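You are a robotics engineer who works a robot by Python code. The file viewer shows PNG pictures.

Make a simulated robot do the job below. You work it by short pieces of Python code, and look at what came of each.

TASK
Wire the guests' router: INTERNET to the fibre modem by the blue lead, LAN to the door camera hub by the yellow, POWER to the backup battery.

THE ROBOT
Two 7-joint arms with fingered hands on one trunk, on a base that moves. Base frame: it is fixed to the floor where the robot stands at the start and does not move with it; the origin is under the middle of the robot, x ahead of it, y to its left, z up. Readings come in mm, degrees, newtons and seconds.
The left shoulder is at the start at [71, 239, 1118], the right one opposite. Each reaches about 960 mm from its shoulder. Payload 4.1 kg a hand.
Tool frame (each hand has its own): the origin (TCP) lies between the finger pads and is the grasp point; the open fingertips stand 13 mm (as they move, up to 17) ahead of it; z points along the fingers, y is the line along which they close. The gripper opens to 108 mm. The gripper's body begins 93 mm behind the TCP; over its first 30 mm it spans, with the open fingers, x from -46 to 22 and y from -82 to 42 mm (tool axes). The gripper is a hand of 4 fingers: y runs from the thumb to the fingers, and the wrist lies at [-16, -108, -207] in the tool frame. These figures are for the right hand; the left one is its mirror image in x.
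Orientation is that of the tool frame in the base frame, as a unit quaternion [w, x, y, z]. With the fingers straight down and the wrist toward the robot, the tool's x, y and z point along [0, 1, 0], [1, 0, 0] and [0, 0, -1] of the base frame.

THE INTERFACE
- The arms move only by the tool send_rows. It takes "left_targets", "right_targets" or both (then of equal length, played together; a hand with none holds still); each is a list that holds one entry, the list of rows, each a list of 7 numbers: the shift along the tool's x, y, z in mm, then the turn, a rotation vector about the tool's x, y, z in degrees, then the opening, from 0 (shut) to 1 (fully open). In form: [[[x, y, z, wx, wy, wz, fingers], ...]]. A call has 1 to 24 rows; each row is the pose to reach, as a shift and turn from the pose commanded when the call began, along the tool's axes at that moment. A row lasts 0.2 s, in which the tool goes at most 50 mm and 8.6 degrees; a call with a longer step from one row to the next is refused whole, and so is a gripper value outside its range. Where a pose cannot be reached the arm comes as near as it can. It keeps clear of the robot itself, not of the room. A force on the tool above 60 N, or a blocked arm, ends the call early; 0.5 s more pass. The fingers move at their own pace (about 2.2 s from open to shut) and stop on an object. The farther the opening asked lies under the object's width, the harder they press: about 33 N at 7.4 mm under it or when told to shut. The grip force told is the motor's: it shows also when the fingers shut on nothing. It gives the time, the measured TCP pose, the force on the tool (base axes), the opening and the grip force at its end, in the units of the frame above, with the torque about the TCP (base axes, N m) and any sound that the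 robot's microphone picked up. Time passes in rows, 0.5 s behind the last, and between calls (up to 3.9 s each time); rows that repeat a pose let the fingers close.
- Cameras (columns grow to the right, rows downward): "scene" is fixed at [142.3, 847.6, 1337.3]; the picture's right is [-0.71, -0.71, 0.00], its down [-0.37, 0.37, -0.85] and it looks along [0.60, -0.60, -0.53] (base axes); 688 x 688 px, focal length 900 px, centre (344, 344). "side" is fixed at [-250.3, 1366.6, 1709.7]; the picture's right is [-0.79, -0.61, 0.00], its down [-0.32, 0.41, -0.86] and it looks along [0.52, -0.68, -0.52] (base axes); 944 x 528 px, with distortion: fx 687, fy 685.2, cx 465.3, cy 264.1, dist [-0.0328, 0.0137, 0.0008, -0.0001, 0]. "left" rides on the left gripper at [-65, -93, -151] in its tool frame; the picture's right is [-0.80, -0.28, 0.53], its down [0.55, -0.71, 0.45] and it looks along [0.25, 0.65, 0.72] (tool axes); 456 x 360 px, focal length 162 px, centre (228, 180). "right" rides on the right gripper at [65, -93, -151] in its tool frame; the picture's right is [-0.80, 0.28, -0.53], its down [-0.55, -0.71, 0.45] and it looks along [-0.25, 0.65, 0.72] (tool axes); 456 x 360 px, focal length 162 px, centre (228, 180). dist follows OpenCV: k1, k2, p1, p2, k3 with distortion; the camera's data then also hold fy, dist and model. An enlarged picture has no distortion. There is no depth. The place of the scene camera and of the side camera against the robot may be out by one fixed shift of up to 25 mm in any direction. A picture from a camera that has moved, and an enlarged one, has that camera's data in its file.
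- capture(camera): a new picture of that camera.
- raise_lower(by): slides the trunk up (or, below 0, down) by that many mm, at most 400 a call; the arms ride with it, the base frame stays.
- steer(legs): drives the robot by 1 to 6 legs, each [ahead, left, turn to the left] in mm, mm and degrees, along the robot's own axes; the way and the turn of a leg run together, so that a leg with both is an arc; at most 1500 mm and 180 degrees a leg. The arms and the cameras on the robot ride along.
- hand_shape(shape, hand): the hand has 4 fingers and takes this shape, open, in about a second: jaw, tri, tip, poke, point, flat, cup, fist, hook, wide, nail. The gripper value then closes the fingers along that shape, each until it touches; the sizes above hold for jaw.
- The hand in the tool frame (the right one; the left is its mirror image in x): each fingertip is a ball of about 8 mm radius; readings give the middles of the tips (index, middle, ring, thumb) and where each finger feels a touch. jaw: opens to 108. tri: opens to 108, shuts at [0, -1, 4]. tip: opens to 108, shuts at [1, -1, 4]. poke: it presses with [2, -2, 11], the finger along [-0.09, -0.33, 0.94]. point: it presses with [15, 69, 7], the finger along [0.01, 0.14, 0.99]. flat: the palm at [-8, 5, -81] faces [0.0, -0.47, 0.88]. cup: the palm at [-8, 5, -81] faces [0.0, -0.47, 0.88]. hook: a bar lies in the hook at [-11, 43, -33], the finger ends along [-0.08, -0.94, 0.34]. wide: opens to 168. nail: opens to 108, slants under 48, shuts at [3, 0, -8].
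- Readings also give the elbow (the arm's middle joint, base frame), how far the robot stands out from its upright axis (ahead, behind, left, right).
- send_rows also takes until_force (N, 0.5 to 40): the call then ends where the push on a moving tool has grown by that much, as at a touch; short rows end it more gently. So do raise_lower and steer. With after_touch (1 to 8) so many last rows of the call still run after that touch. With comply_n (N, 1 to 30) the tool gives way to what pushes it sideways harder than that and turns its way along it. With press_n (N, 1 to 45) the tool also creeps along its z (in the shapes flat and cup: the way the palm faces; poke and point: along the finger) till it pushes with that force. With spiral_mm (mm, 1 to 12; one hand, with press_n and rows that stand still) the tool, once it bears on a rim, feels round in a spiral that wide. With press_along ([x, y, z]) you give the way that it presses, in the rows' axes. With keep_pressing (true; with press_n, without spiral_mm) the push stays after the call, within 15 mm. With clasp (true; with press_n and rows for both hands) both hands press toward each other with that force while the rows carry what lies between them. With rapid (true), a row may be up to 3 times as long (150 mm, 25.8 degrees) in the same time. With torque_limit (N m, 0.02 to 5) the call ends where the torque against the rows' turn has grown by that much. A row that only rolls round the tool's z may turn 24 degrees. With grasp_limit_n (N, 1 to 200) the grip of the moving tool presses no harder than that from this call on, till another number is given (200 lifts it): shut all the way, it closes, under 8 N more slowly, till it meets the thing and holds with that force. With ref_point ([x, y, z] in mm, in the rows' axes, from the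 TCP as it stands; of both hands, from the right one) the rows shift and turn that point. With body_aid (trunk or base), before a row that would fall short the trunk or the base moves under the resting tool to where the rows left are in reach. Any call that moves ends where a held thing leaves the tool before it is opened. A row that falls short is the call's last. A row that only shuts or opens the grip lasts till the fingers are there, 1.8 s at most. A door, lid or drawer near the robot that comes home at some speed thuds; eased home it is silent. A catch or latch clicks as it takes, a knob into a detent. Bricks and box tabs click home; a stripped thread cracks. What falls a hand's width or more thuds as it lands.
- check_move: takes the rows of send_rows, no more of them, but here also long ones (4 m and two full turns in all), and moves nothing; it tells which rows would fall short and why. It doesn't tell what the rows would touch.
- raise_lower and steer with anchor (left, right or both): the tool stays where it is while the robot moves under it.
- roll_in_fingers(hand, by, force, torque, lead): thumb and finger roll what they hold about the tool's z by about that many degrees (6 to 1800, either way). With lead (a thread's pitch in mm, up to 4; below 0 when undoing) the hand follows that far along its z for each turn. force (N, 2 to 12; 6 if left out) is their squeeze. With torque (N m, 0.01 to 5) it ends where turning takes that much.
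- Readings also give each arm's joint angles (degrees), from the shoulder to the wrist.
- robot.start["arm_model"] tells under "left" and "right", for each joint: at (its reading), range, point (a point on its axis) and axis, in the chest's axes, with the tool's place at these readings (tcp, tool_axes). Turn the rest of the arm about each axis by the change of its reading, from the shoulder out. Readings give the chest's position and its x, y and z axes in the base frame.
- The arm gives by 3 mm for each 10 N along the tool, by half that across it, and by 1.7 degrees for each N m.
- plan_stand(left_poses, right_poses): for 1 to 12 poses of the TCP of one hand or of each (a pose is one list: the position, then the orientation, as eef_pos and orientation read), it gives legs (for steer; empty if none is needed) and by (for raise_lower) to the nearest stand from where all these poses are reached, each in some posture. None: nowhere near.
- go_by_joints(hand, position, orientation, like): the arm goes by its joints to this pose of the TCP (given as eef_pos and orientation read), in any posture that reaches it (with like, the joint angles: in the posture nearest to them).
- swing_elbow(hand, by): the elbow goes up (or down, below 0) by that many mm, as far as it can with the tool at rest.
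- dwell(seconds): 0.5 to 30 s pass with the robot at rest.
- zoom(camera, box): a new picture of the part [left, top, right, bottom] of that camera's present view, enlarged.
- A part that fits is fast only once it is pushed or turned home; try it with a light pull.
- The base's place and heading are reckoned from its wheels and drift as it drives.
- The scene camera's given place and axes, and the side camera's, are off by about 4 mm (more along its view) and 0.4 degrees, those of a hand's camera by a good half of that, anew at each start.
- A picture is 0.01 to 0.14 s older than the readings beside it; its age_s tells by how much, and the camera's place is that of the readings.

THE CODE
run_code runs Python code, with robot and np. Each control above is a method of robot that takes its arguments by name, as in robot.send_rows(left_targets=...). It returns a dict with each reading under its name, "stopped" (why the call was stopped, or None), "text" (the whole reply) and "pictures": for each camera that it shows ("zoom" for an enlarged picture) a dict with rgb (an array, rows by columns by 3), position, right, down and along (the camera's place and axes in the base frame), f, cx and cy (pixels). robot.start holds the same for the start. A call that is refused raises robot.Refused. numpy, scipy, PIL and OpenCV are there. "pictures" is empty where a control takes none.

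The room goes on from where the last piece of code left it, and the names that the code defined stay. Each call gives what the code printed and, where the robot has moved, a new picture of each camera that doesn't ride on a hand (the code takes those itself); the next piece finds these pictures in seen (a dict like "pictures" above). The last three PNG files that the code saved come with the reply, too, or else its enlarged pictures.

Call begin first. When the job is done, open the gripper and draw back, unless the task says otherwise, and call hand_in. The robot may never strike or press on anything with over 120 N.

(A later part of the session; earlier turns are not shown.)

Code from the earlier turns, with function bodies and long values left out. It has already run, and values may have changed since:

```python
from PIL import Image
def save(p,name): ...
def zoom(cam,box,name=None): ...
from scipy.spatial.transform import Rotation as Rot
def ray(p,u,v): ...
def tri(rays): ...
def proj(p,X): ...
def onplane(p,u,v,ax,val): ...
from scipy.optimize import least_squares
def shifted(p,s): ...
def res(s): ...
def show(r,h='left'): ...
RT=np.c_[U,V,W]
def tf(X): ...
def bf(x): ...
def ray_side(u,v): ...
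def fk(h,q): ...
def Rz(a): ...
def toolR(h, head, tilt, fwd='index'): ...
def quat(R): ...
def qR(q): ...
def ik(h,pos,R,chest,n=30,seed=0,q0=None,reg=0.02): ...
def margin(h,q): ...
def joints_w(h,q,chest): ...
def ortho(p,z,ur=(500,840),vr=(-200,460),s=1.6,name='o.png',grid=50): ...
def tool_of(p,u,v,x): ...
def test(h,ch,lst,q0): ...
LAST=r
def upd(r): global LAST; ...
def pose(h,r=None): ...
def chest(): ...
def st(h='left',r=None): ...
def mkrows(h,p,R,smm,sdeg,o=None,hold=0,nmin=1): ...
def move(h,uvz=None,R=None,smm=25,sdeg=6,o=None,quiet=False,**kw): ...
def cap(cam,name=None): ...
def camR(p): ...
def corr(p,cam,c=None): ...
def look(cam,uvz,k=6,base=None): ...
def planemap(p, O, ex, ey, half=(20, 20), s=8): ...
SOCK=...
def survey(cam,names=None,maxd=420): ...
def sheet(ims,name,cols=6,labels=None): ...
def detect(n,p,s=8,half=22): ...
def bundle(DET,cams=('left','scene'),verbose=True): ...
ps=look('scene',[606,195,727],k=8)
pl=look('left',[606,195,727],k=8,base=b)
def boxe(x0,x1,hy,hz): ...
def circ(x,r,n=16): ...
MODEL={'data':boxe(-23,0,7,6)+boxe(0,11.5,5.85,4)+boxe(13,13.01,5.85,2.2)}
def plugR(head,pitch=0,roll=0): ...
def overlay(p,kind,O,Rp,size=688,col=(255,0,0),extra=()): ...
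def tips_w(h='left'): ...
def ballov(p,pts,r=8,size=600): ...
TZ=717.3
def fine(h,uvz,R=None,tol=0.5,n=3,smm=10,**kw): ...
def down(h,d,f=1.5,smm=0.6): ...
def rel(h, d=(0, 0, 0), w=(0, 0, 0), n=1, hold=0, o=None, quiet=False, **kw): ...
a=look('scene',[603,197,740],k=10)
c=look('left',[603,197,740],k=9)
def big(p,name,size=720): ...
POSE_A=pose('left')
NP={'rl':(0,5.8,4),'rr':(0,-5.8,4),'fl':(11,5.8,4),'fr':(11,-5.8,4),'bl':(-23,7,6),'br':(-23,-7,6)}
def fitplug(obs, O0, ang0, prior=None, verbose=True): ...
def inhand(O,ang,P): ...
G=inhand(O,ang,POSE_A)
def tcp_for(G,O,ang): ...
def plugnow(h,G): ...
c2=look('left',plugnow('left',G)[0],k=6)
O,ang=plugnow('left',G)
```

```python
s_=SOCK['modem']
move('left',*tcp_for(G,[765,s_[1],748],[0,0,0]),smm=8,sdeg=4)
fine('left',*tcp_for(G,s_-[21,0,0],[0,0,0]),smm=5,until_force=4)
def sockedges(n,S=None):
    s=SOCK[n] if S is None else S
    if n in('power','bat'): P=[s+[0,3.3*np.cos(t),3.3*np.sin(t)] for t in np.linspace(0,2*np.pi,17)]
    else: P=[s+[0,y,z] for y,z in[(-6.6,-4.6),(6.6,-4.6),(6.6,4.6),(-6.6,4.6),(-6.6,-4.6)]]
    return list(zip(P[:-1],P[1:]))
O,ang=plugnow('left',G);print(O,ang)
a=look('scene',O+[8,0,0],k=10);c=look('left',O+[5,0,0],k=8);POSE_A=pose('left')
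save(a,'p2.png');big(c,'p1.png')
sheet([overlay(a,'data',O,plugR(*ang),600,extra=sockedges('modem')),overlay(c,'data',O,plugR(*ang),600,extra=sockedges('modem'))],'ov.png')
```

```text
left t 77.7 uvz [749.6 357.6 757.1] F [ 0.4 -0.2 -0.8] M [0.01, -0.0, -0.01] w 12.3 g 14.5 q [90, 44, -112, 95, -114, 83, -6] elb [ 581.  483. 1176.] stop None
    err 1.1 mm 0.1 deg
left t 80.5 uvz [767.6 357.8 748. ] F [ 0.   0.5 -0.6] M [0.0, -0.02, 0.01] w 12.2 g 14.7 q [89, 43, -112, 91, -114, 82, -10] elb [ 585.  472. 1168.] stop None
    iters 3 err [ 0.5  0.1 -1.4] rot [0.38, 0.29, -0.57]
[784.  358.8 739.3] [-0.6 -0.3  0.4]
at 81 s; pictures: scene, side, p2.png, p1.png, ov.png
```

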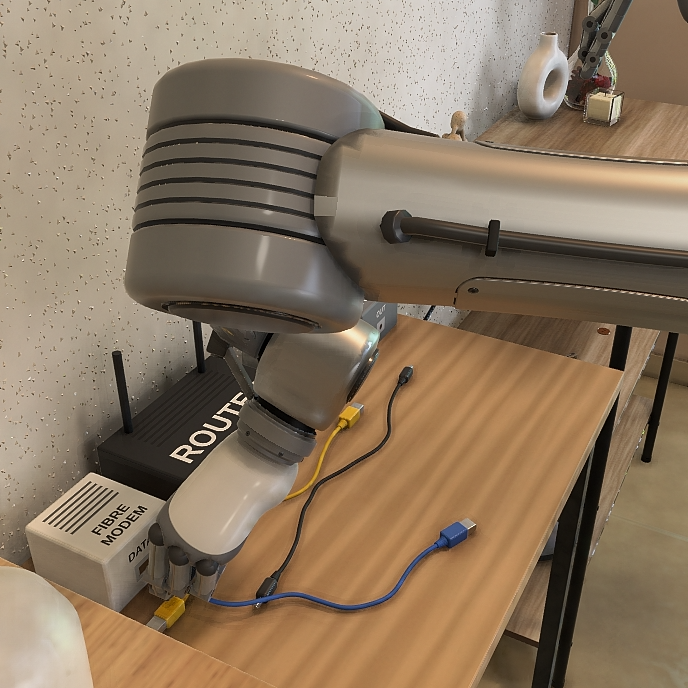

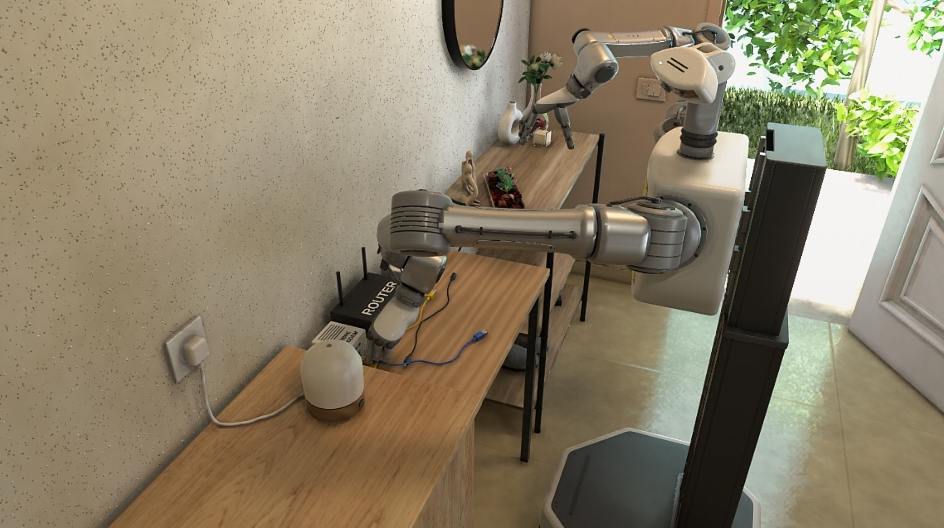

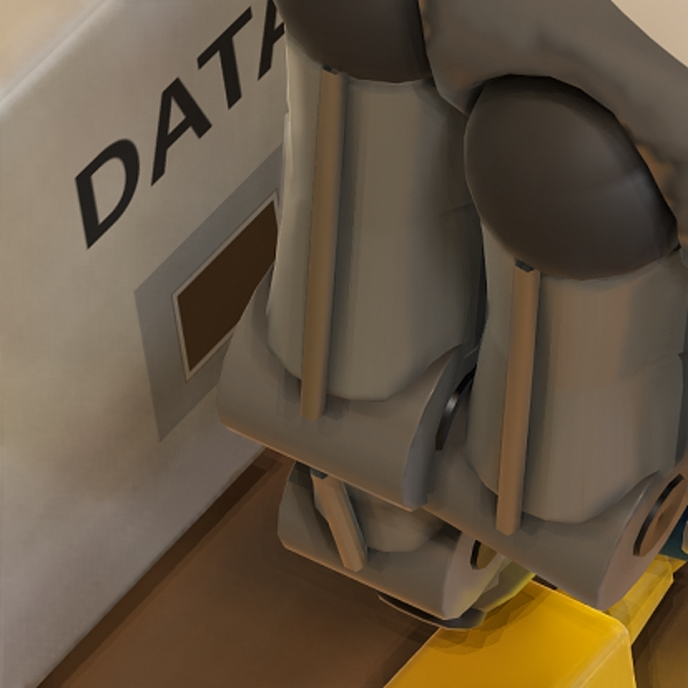

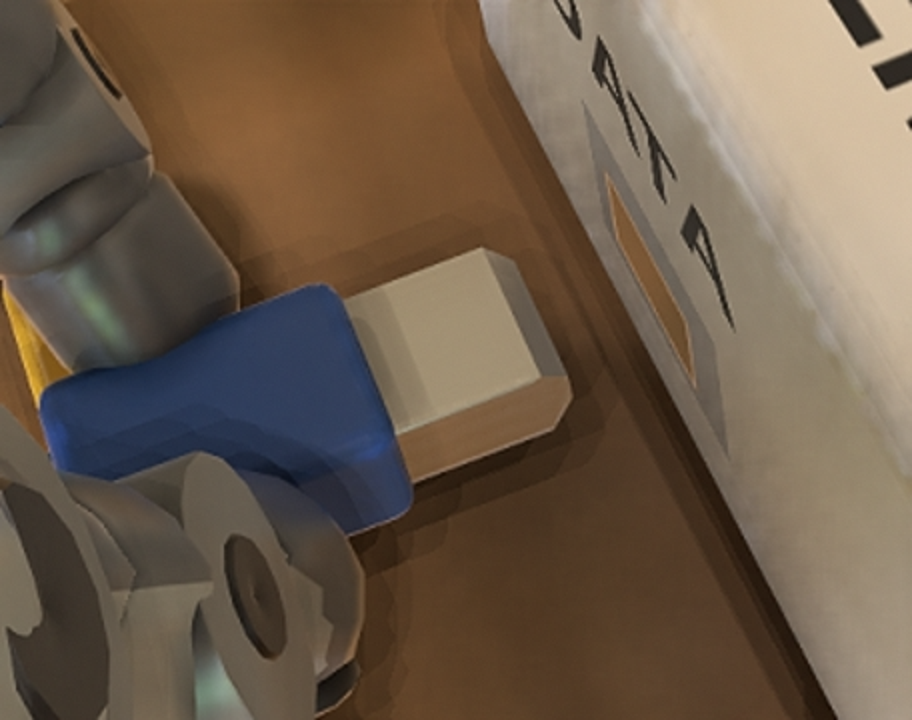

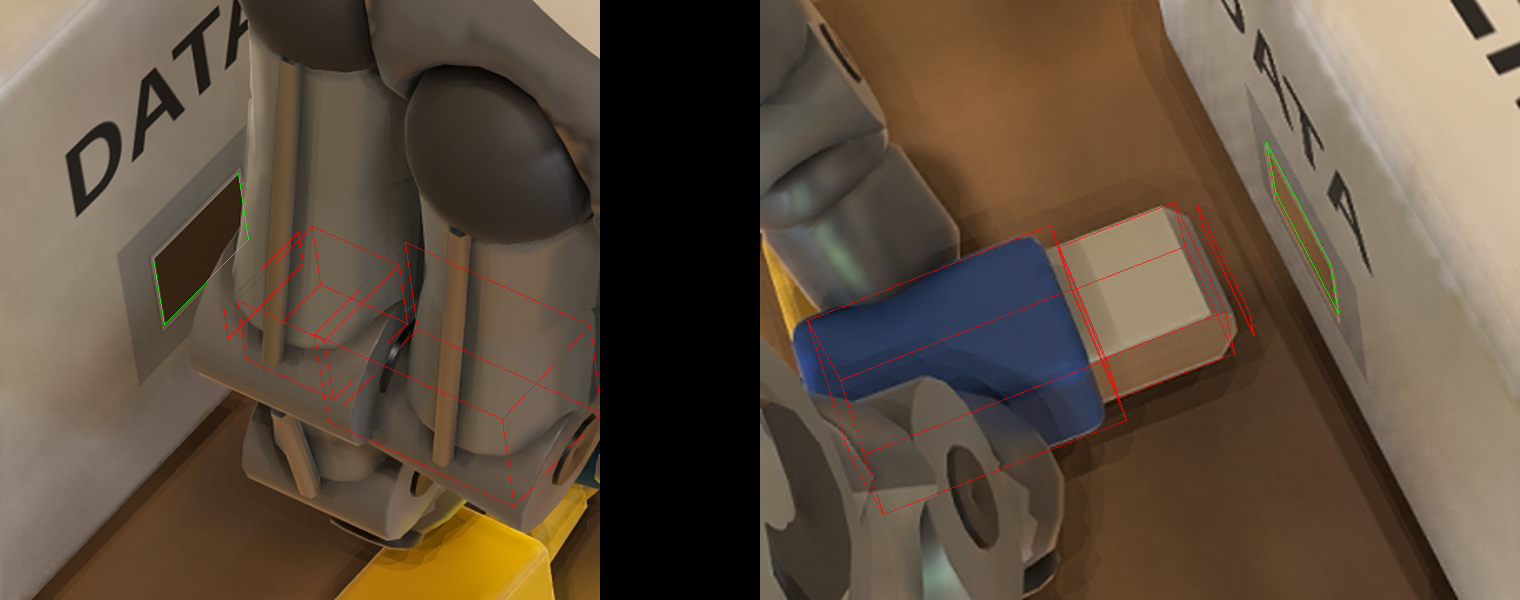

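```python
O,ang=fitplug([(c,2,dict(rl=(343,298),fl=(484,247),fr=(541,378),rr=(398,434),bl=(34,393)))],O,ang,prior=[2,1,.5,2,2,2])
G=inhand(O,ang,POSE_A)
rel('left',(3,SOCK['modem'][1]-O[1],SOCK['modem'][2]-O[2]),n=2,quiet=True);print(plugnow('left',G))
r=rel('left',(12,0,0),n=16,until_force=3);print(plugnow('left',G))
O,ang=plugnow('left',G)
c=look('left',O+[3,0,0],k=7)
sheet([overlay(c,'data',O,plugR(*ang),600,extra=sockedges('modem'))],'ov.png')
```

```text
O [782.8 358.9 739.6] head,pitch,roll [-0.5 -0.2  0.9] sd [0.1 0.3 0.5 0.7 1.3 1.4] res [-0.2  1.  -1.  -0.2  0.4 -0.1 -0.2  0.1  1.7 -1.  -0.6  0.1  0.5  0.
  0.1  0.3]
(array([786.1, 357.9, 740.3]), array([-0.4, -0.2,  0.8]))
left t 85.1 uvz [780.  357.5 751.5] F [-2.7 -2.7  0.1] M [0.0, 0.01, -0.02] w 9.7 g 32.6 q [89, 43, -112, 88, -114, 81, -12] elb [ 586.  469. 1167.] stop stopped in row 15 (left hand): the force on the tool changed by as much as was asked; the commanded pose now lies on the row's line, as far along as the tool got
   touch [[-0.5, 8.6, 4.3], None, None, [-1.1, -6.0, 3.1]] ["left joints allow a turn about the tool's z of: [70.0, -360.0]", "stopped in row 15 (left hand): the force on the tool changed by as much as was asked; the commanded pose now lies on the row's line, as far along as the tool got"]
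(array([795.1, 358.6, 743.1]), array([-0.4, -0.2,  0.8]))
at 85 s; pictures: scene, side, ov.png
```

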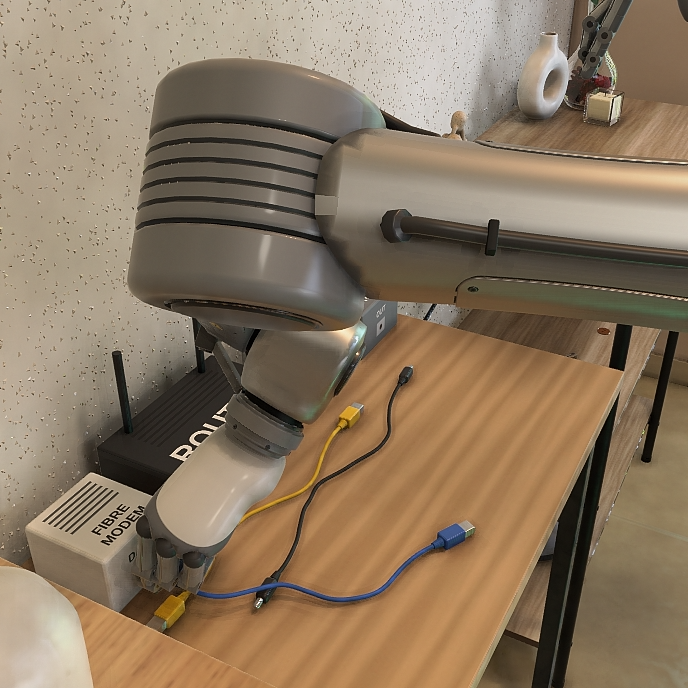

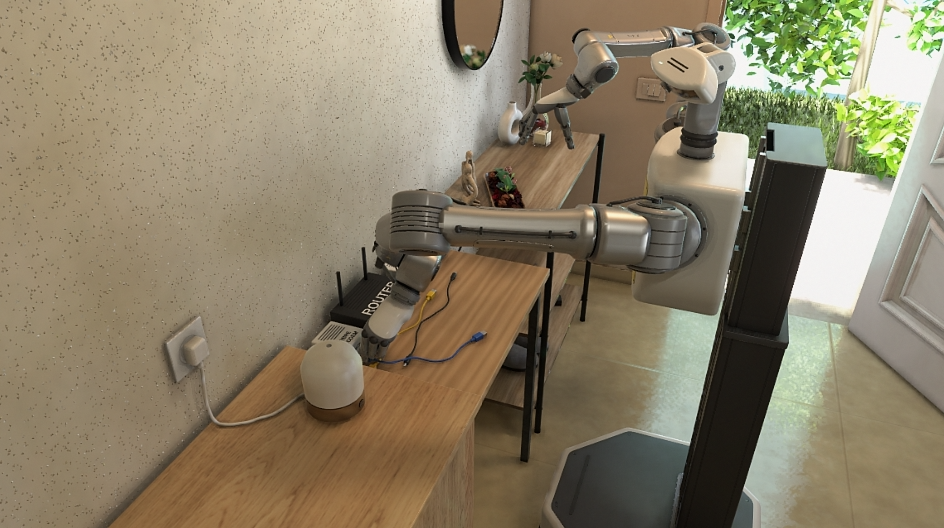

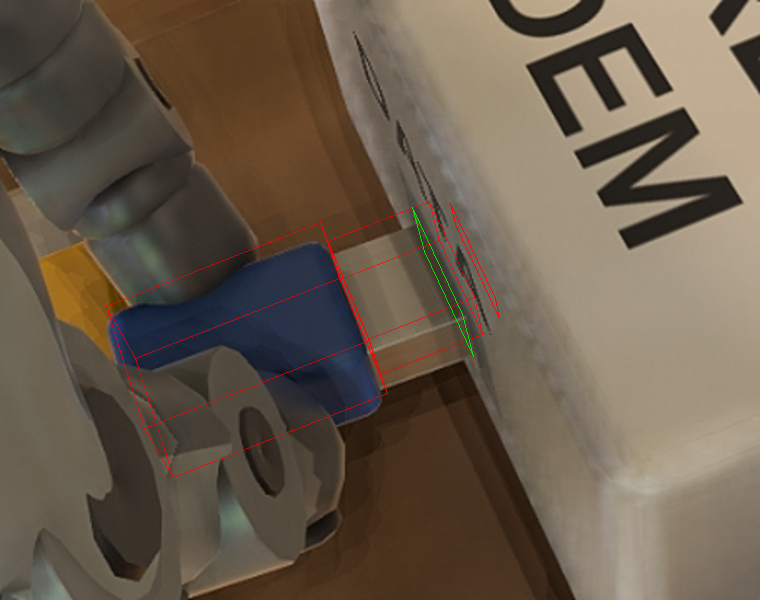

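```python
r=rel('left',(0,-0.7,-1.0),n=1,hold=2);print(plugnow('left',G))
r=rel('left',(6,0,0),n=10,until_force=7);print(plugnow('left',G))
O,ang=plugnow('left',G)
c=look('left',O+[0,0,0],k=7)
sheet([overlay(c,'data',O,plugR(*ang),600,extra=sockedges('modem'))],'ov.png')
```

```text
left t 86.2 uvz [780.1 356.1 750.1] F [-0.9 -0.7  1.1] M [0.01, -0.03, -0.01] w 9.8 g 32.9 q [89, 43, -112, 88, -114, 81, -12] elb [ 585.  471. 1168.] stop None
   touch [[-1.0, 9.1, 4.2], None, None, [-0.6, -6.0, 3.4]] ["left joints allow a turn about the tool's z of: [70.0, -360.0]"]
(array([795.2, 357.2, 741.7]), array([-0.5, -0.2,  0.9]))
left t 88.7 uvz [783.3 356.9 751.5] F [-6.7 -1.9  2.2] M [0.01, 0.02, 0.0] w 9.7 g 33.1 q [89, 42, -111, 87, -114, 81, -12] elb [ 582.  470. 1163.] stop None
   touch [[-1.7, 8.8, 4.5], None, None, [-1.3, -6.4, 3.4]] ["left joints allow a turn about the tool's z of: [70.0, -220.0]"]
(array([798.4, 358. , 743.1]), array([-0.4, -0.3,  0.8]))
at 89 s; pictures: scene, side, ov.png
```

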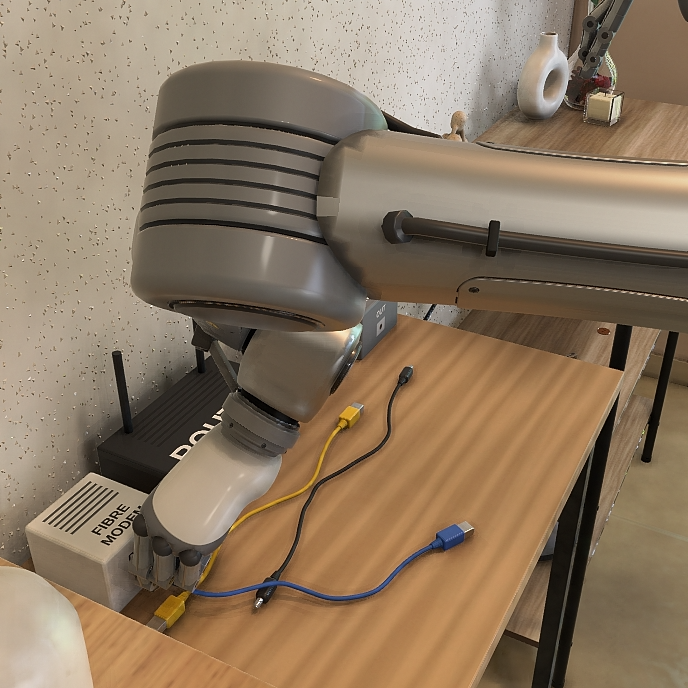

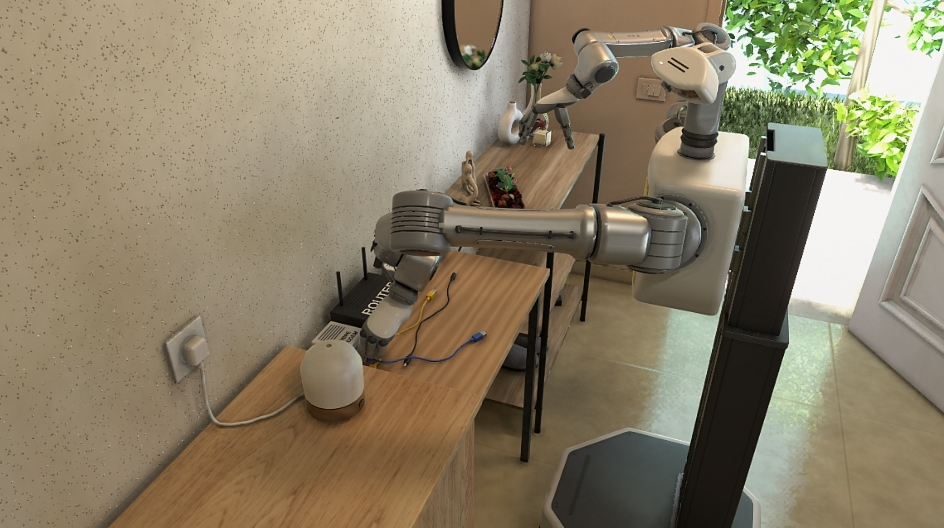

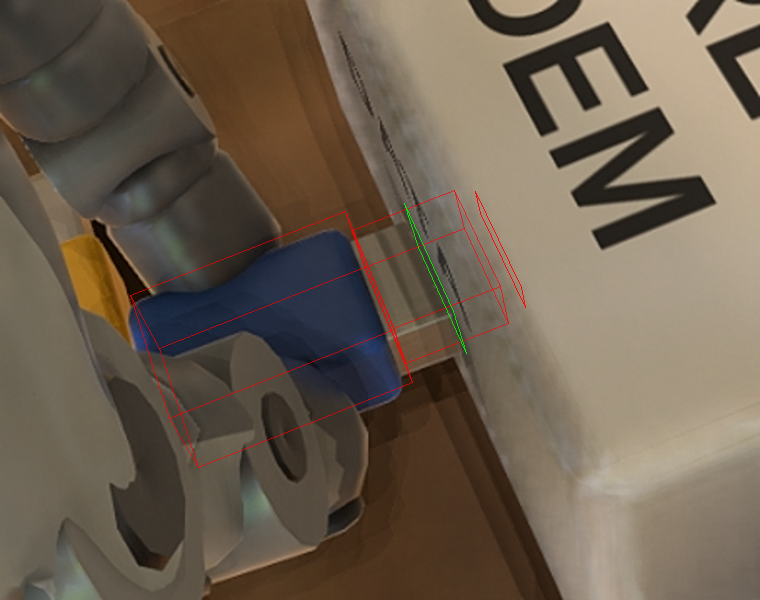

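```python
r=rel('left',(9,-0.5,0),n=14,until_force=12);print(plugnow('left',G))
O,ang=plugnow('left',G)
c=look('left',O+[0,0,0],k=7)
sheet([overlay(c,'data',O,plugR(*ang),600,extra=sockedges('modem'))],'ov.png')
```

```text
left t 91.7 uvz [790.5 357.  750.5] F [-14.   -2.8   2. ] M [-0.02, 0.04, 0.03] w 9.7 g 32.7 q [89, 42, -111, 86, -113, 81, -14] elb [ 585.  468. 1165.] stop None
   touch [[-1.0, 9.4, 4.4], None, None, [-0.9, -6.2, 2.9]] ["left joints allow a turn about the tool's z of: [70.0, -220.0]", 'heard: snap']
(array([805.6, 358.1, 742.1]), array([-0.4, -0.4,  0.8]))
at 92 s; pictures: scene, side, ov.png
```

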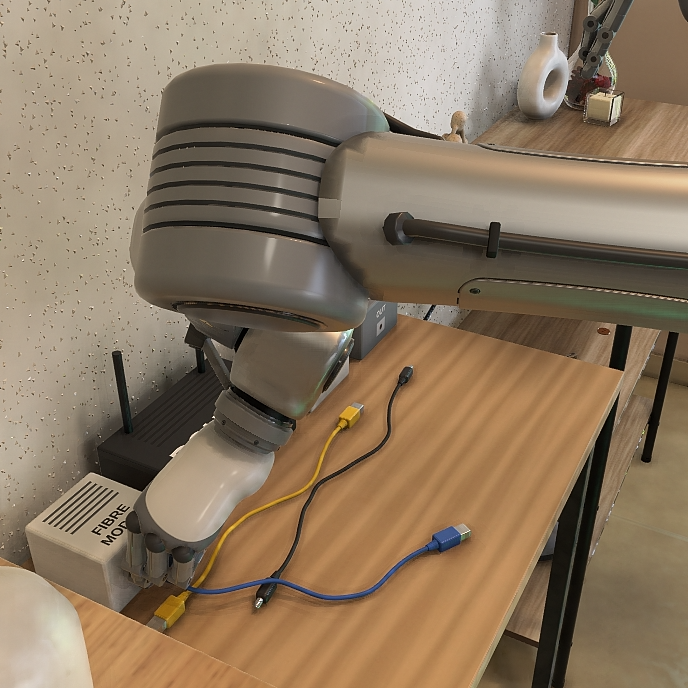

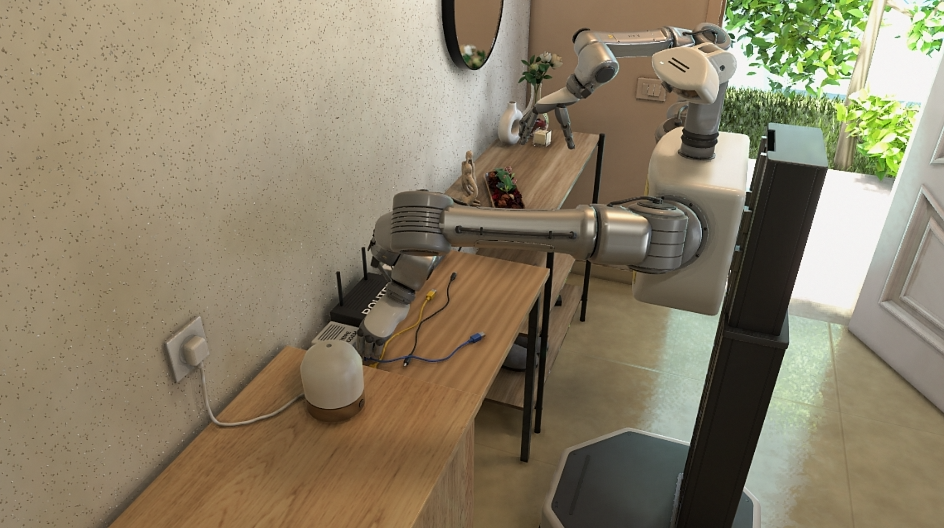

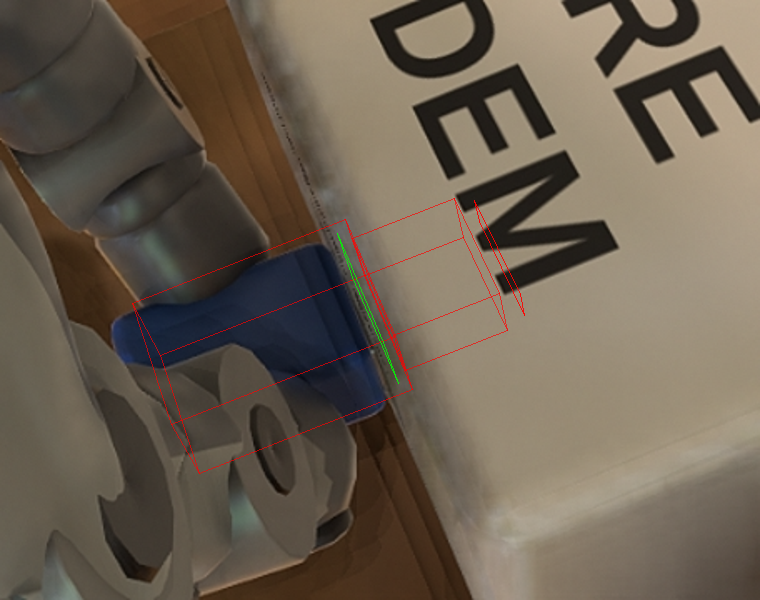

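```python
r=rel('left',(1.5,0,0),n=3,hold=2,until_force=6)
r=rel('left',(-3,0,0),n=5,hold=2)
for i in range(4):
    if tf(LAST['left_force'])[0]>2.5: break
    r=rel('left',(-0.8,0,0),n=2,hold=2)
c=look('left',SOCK['modem']-[5,0,0],k=7);big(c,'p1.png',500)
```

```text
left t 93.2 uvz [790.9 356.7 750.5] F [-15.9  -2.4   1.9] M [0.01, 0.03, 0.05] w 9.8 g 33.2 q [89, 42, -111, 86, -113, 81, -14] elb [ 584.  467. 1162.] stop None
   touch [[-0.8, 9.5, 4.1], None, None, [-1.4, -5.7, 2.9]] ["left joints allow a turn about the tool's z of: [70.0, -220.0]"]
left t 95.1 uvz [790.6 356.7 750.5] F [-10.7  -1.9   1.9] M [-0.0, 0.03, 0.05] w 9.8 g 32.7 q [89, 42, -111, 86, -113, 81, -13] elb [ 583.  467. 1162.] stop None
   touch [[-0.6, 8.9, 3.6], None, None, [-1.2, -6.4, 2.8]] ["left joints allow a turn about the tool's z of: [70.0, -220.0]"]
left t 96.4 uvz [790.4 356.6 750.5] F [-9.6 -1.7  1.7] M [-0.01, 0.04, 0.05] w 9.7 g 33.5 q [89, 42, -111, 86, -114, 81, -13] elb [ 588.  467. 1162.] stop None
   touch [[-0.7, 9.2, 3.7], None, None, [-0.9, -6.4, 3.1]] ["left joints allow a turn about the tool's z of: [70.0, -220.0]"]
left t 97.7 uvz [790.1 356.7 750.4] F [-3.6 -2.4  1.2] M [0.0, 0.0, 0.04] w 9.7 g 32.9 q [89, 42, -111, 86, -114, 81, -13] elb [ 588.  467. 1162.] stop None
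   touch [[-0.8, 9.3, 3.5], None, None, [-0.9, -6.0, 2.8]] ["left joints allow a turn about the tool's z of: [70.0, -220.0]"]
left t 99.0 uvz [790.1 356.7 750.4] F [-5.5 -2.2  1.1] M [-0.0, 0.02, 0.02] w 9.7 g 33.3 q [89, 42, -111, 86, -114, 81, -13] elb [ 588.  467. 1162.] stop None
   touch [[-1.1, 9.2, 3.8], None, None, [-0.9, -6.2, 2.3]] ["left joints allow a turn about the tool's z of: [70.0, -220.0]"]
left t 100.3 uvz [790.  356.6 750.4] F [-2.6 -1.2  1.7] M [-0.0, 0.02, 0.05] w 9.7 g 32.8 q [89, 42, -111, 86, -114, 81, -13] elb [ 588.  467. 1162.] stop None
   touch [[-0.9, 9.4, 3.6], None, None, [-1.4, -5.7, 2.9]] ["left joints allow a turn about the tool's z of: [70.0, -220.0]"]
at 100 s; pictures: scene, side, p1.png
```

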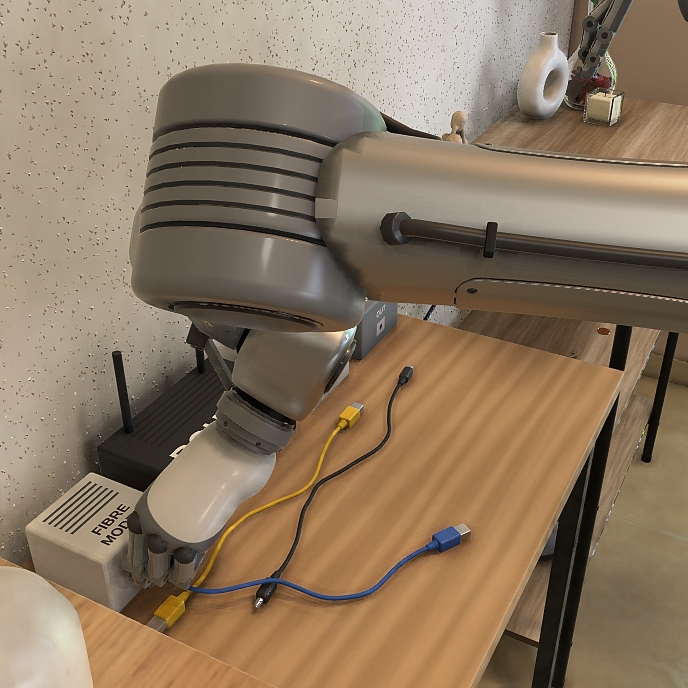

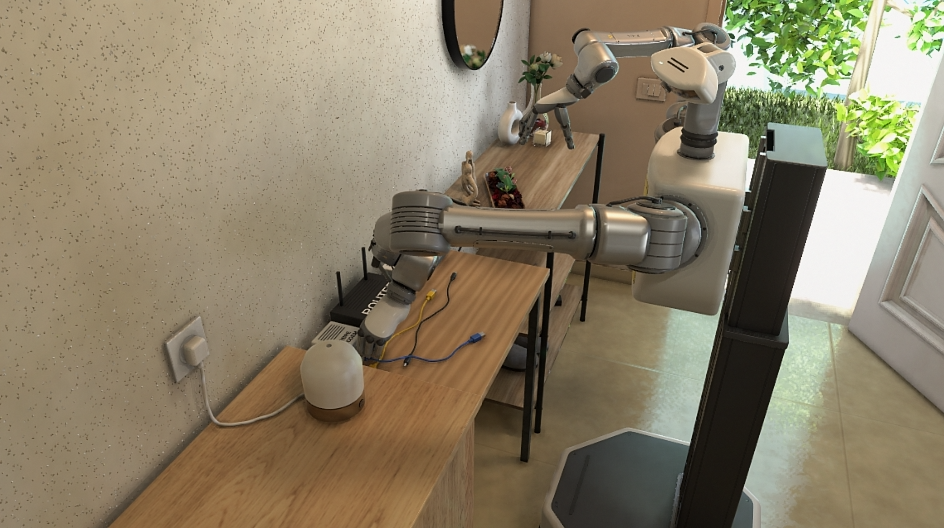

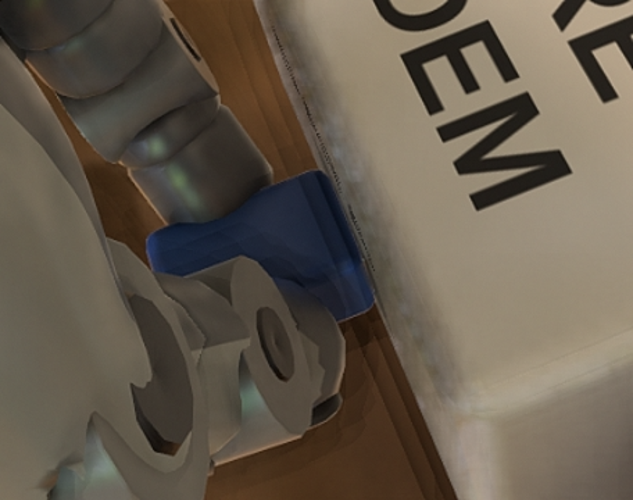

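```python
def Fu(h): return tf(LAST[h+'_force'])
for i in range(6):
    r=rel('left',(-0.8,0,0),n=2,hold=2,quiet=True);print(tf(pose('left')[0]),Fu('left'))
    if Fu('left')[0]>2.5: break
r=rel('left',(1.5,0,0),n=2,hold=1)
r=rel('left',o=0.24,hold=2)
r=rel('left',(-12,0,35),n=5,until_force=5)
move('left',[690,280,800],toolR('left',-20,20))
a=look('scene',SOCK['modem']-[10,0,0],k=6);save(a,'p2.png')
s=cap('scene');ortho(corr(s,'scene'),TZ+8,name='o.png')
```

```text
[788.8 357.6 750.9] [ 1.4 -2.2  2.2]
[788.8 357.6 750.9] [ 2.7 -1.8  2.7]
left t 104.0 uvz [789.  357.8 750.9] F [-0.2 -1.2  2.6] M [-0.02, -0.0, 0.01] w 9.7 g 33.2 q [89, 42, -111, 86, -114, 81, -13] elb [ 588.  468. 1164.] stop None
   touch [[-1.3, 9.1, 3.5], None, None, [-0.7, -6.4, 3.6]] ["left joints allow a turn about the tool's z of: [70.0, -220.0]"]
left t 105.7 uvz [790.2 356.6 750.1] F [-0.7  0.   0.5] M [-0.0, 0.03, 0.0] w 27.3 g 0.1 q [89, 42, -111, 86, -114, 81, -13] elb [ 586.  468. 1163.] stop None
   touch None ["left joints allow a turn about the tool's z of: [70.0, -220.0]"]
left t 107.7 uvz [778.2 358.1 784.5] F [ 0.5 -0.3 -0.2] M [-0.01, -0.05, -0.02] w 27.1 g 0.1 q [92, 45, -111, 92, -112, 83, -12] elb [ 580.  478. 1190.] stop None
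   touch None ["left joints allow a turn about the tool's z of: [80.0, -220.0]"]
left t 109.2 uvz [691.3 278.6 800.4] F [-0.2  0.4 -0.3] M [-0.03, -0.0, -0.01] w 27.1 g 0.0 q [96, 42, -111, 114, -120, 86, -5] elb [ 588.  455. 1213.] stop None
    err 1.9 mm 0.3 deg
at 109 s; pictures: scene, side, p2.png, o.png
```

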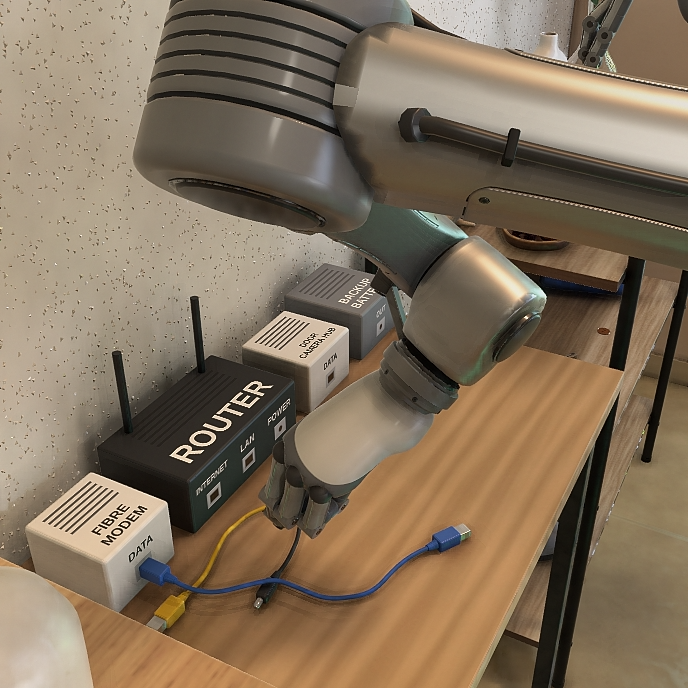

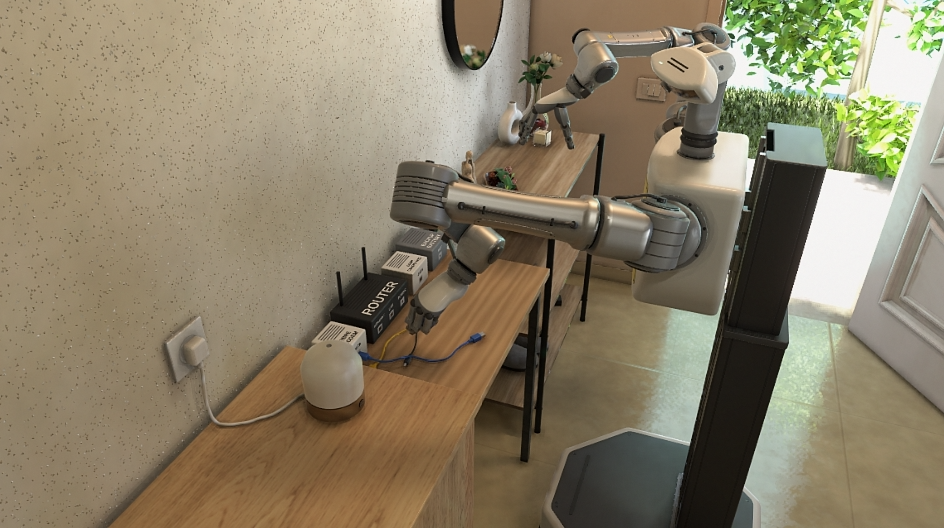

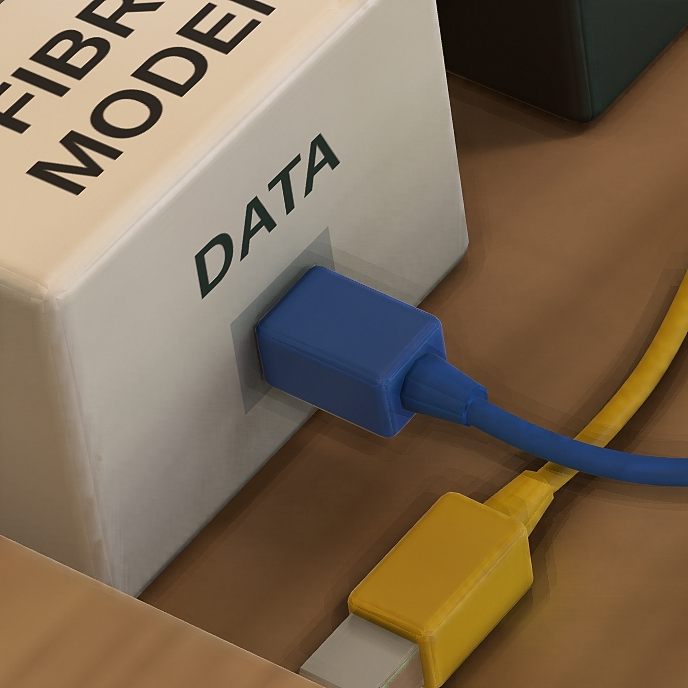

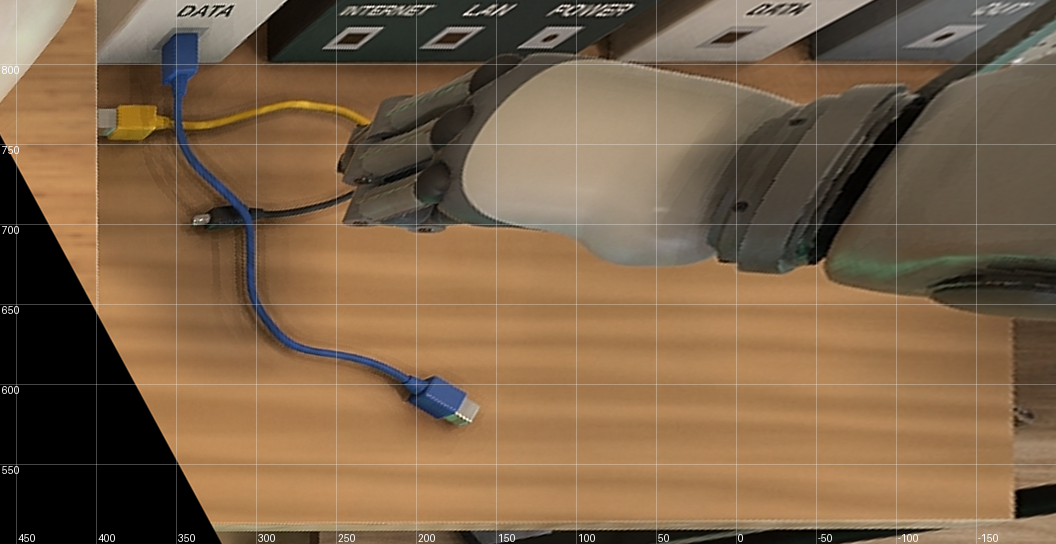

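```python
a=look('scene',[590,180,724],k=9);save(a,'p2.png')
move('left',[605,205,770],toolR('left',-120,20))
c=look('left',[590,180,724],k=7);big(c,'p1.png')
```

```text
left t 113.0 uvz [603.8 204.3 770.4] F [ 0.5 -1.   0.4] M [-0.03, -0.02, -0.01] w 27.1 g 0.0 q [92, 59, -116, 124, -155, 24, -75] elb [ 531.  557. 1212.] stop None
    err 1.4 mm 0.5 deg
at 113 s; pictures: scene, side, p2.png, p1.png
```

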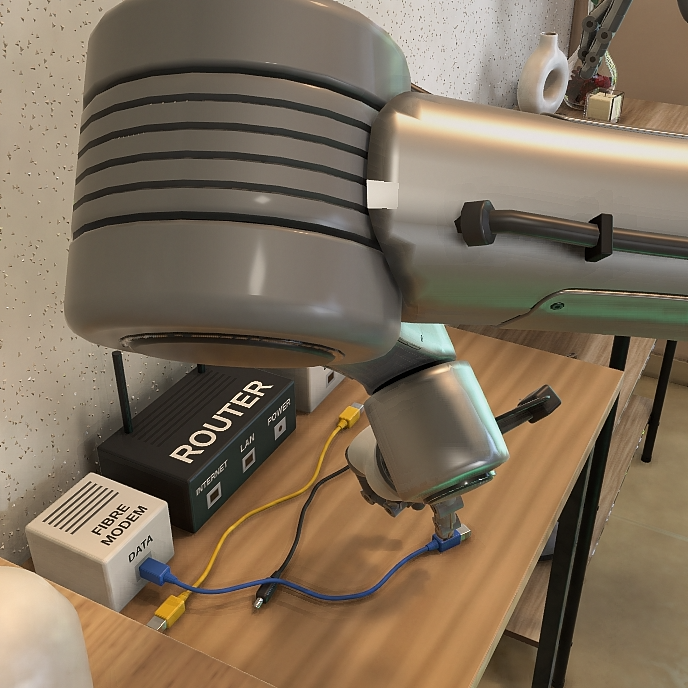

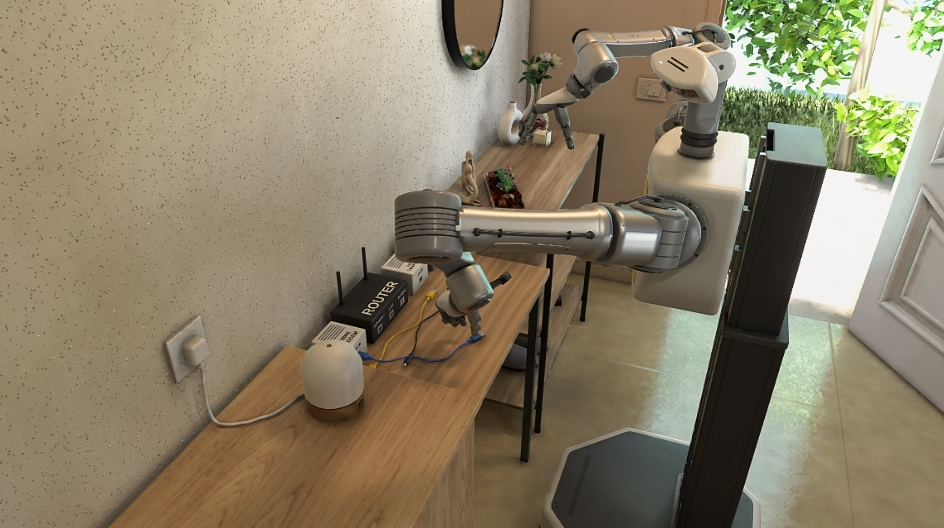

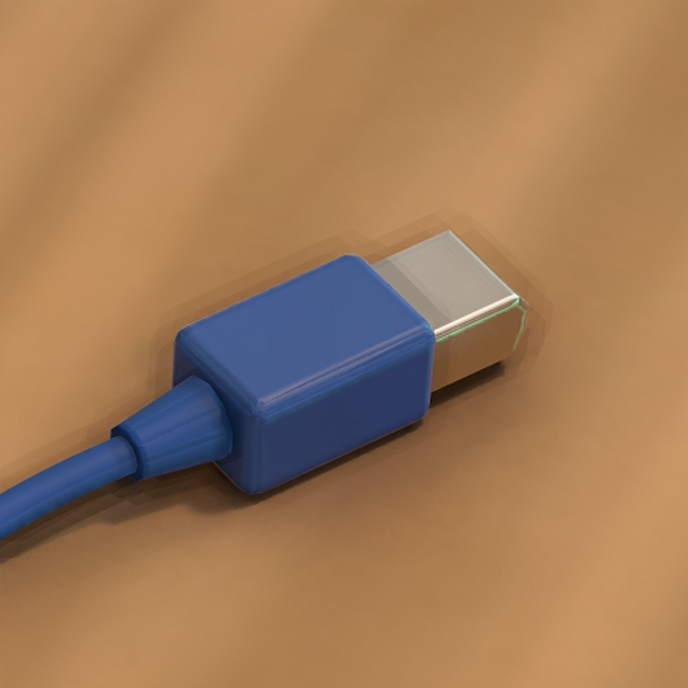

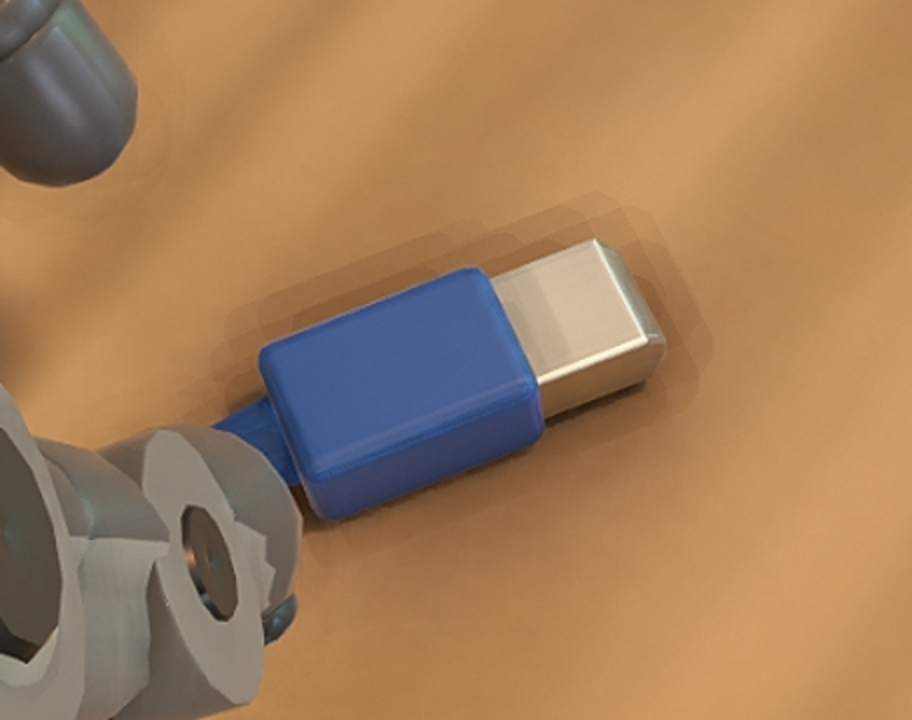

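```python
O,ang=fitplug([(a,1,dict(fl=(449,231),fr=(519,298),bl=(175,330),br=(258,408))),(c,2,dict(rl=(490,279),fl=(597,239),fr=(649,343),rr=(538,384),bl=(256,351),br=(312,476)))],[590,180,723.4],[-120,0,0],prior=[10,10,1,10,2,2])
def pick_approach(h,O,head,tilt=20,back=16.0,o=0.25,zs=(752,739.5),lat=0,R=None):
    n=Rz(head)@np.array([1.,0,0]);l=Rz(head)@np.array([0,1.,0]);R=toolR(h,head,tilt) if R is None else R
    P=O-n*back+l*lat
    move(h,np.r_[P[:2],zs[0]],R,o=o,smm=12,quiet=True)
    fine(h,np.r_[P[:2],zs[1]],R,smm=4,n=2,tol=0.8,until_force=3)
    down(h,9)
    e=np.r_[P[:2],0]-np.r_[tf(pose(h)[0])[:2],0];print('xy err',e)
    if np.linalg.norm(e)>0.8: rel(h,e)
pick_approach('left',O,ang[0])
c=look('left',O,k=6);sheet([overlay(c,'data',O,plugR(*ang),600)],'ov.png')
```

```text
O [586.6 175.2 723.5] head,pitch,roll [-120.7    0.1   -0.6] sd [0.1 0.2 0.3 0.4 0.6 1. ] res [-0.6 -0.6 -1.4 -0.9  0.1 -1.  -0.5  0.7  0.2  1.3 -0.4  0.8  0.1 -0.
  0.8  0.6  1.9 -1.1  0.1  0.3 -0.3 -0.5  0.1 -0.1  0.  -0.3]
left t 116.3 uvz [594.7 190.4 738.1] F [-0.9  0.9  0.4] M [-0.02, 0.01, 0.02] w 27.1 g 0.1 q [79, 59, -104, 121, -147, 27, -91] elb [ 523.  577. 1144.] stop None
    iters 2 err [-0.1  1.5 -1.4] rot [0.04, -0.01, -0.21]
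left t 119.4 uvz [595.4 191.  733.8] F [-0.  -0.1 -0.1] M [-0.01, -0.02, 0.0] w 27.7 g 0.1 q [78, 59, -104, 121, -148, 27, -91] elb [ 524.  577. 1140.] stop stopped in row 13 (left hand): the force on the tool changed by as much as was asked; the commanded pose now lies on the row's line, as far along as the tool got
   touch None
xy err [-0.6 -2.   0. ]
left t 119.9 uvz [595.1 187.2 734. ] F [0.2 0.7 0.1] M [0.04, 0.05, 0.03] w 28.1 g 0.1 q [78, 59, -104, 121, -148, 27, -91] elb [ 527.  576. 1134.] stop None
   touch [None, None, None, [7.7, -24.1, 12.2]] ["left joints allow a turn about the tool's z of: [140.0, -330.0]"]
at 120 s; pictures: scene, side, ov.png
```

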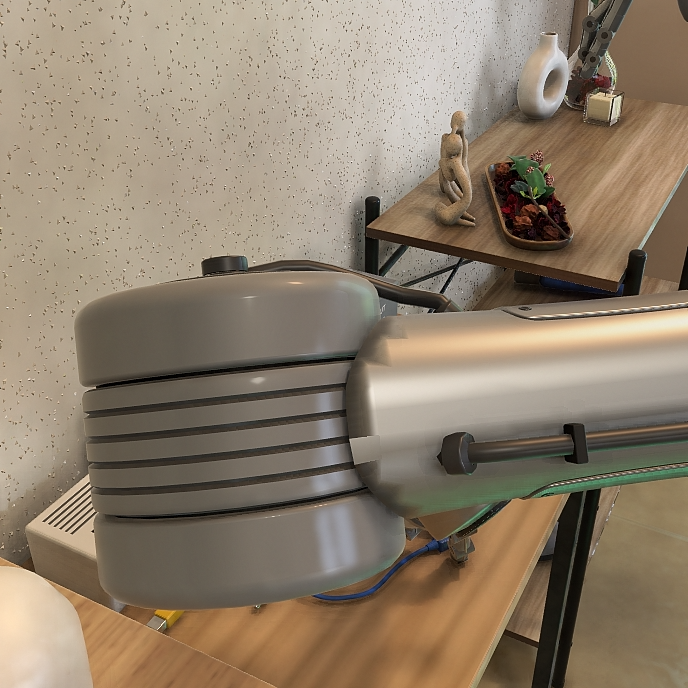

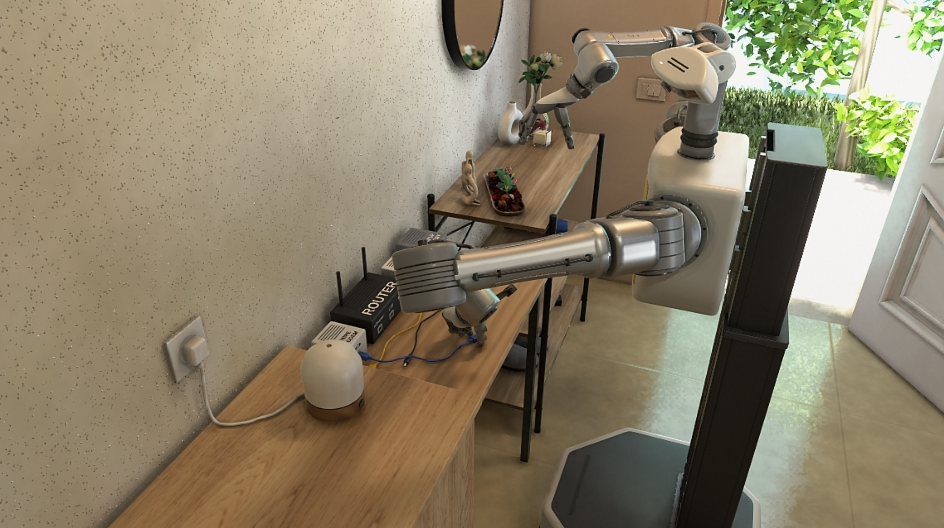

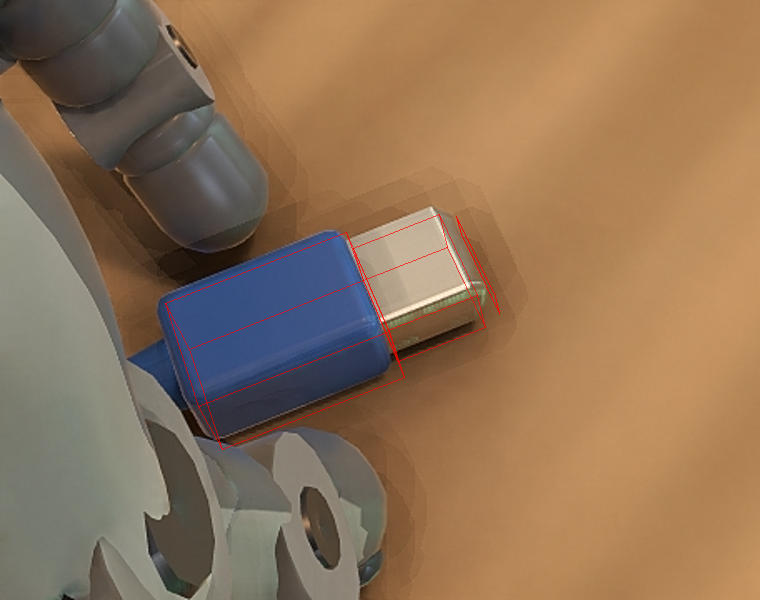

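```python
rel('left',(0.2,1.0,0),quiet=True)
r=rel('left',o=0,hold=3,grasp_limit_n=10)
r=rel('left',o=0,hold=4,grasp_limit_n=20,quiet=True)
r=rel('left',(0,0,16),n=4,hold=1,quiet=True)
r=rel('left',o=0,hold=4,grasp_limit_n=200)
G0=G
O,ang=plugnow('left',G);print(O,ang)
c=look('left',O,k=6);sheet([overlay(c,'data',O,plugR(*ang),600)],'ov.png')
```

```text
left t 122.3 uvz [594.7 188.1 733.8] F [-0.2 -0.1 -0.3] M [0.01, -0.0, -0.02] w 11.3 g 4.5 q [78, 59, -104, 121, -148, 27, -91] elb [ 525.  575. 1136.] stop None
   touch [[-0.7, 8.5, 3.9], None, None, [-0.2, -6.4, 3.6]] ["left joints allow a turn about the tool's z of: [130.0, -330.0]"]
left t 127.2 uvz [593.9 188.7 748.9] F [ 0.2  0.7 -0.2] M [0.01, -0.01, 0.02] w 0.1 g 33.2 q [80, 60, -104, 122, -145, 27, -91] elb [ 521.  579. 1150.] stop None
   touch None ["left joints allow a turn about the tool's z of: [140.0, -330.0]"]
[587.  175.  740.7] [-121.3    0.7    0.8]
at 128 s; pictures: scene, side, ov.png
```

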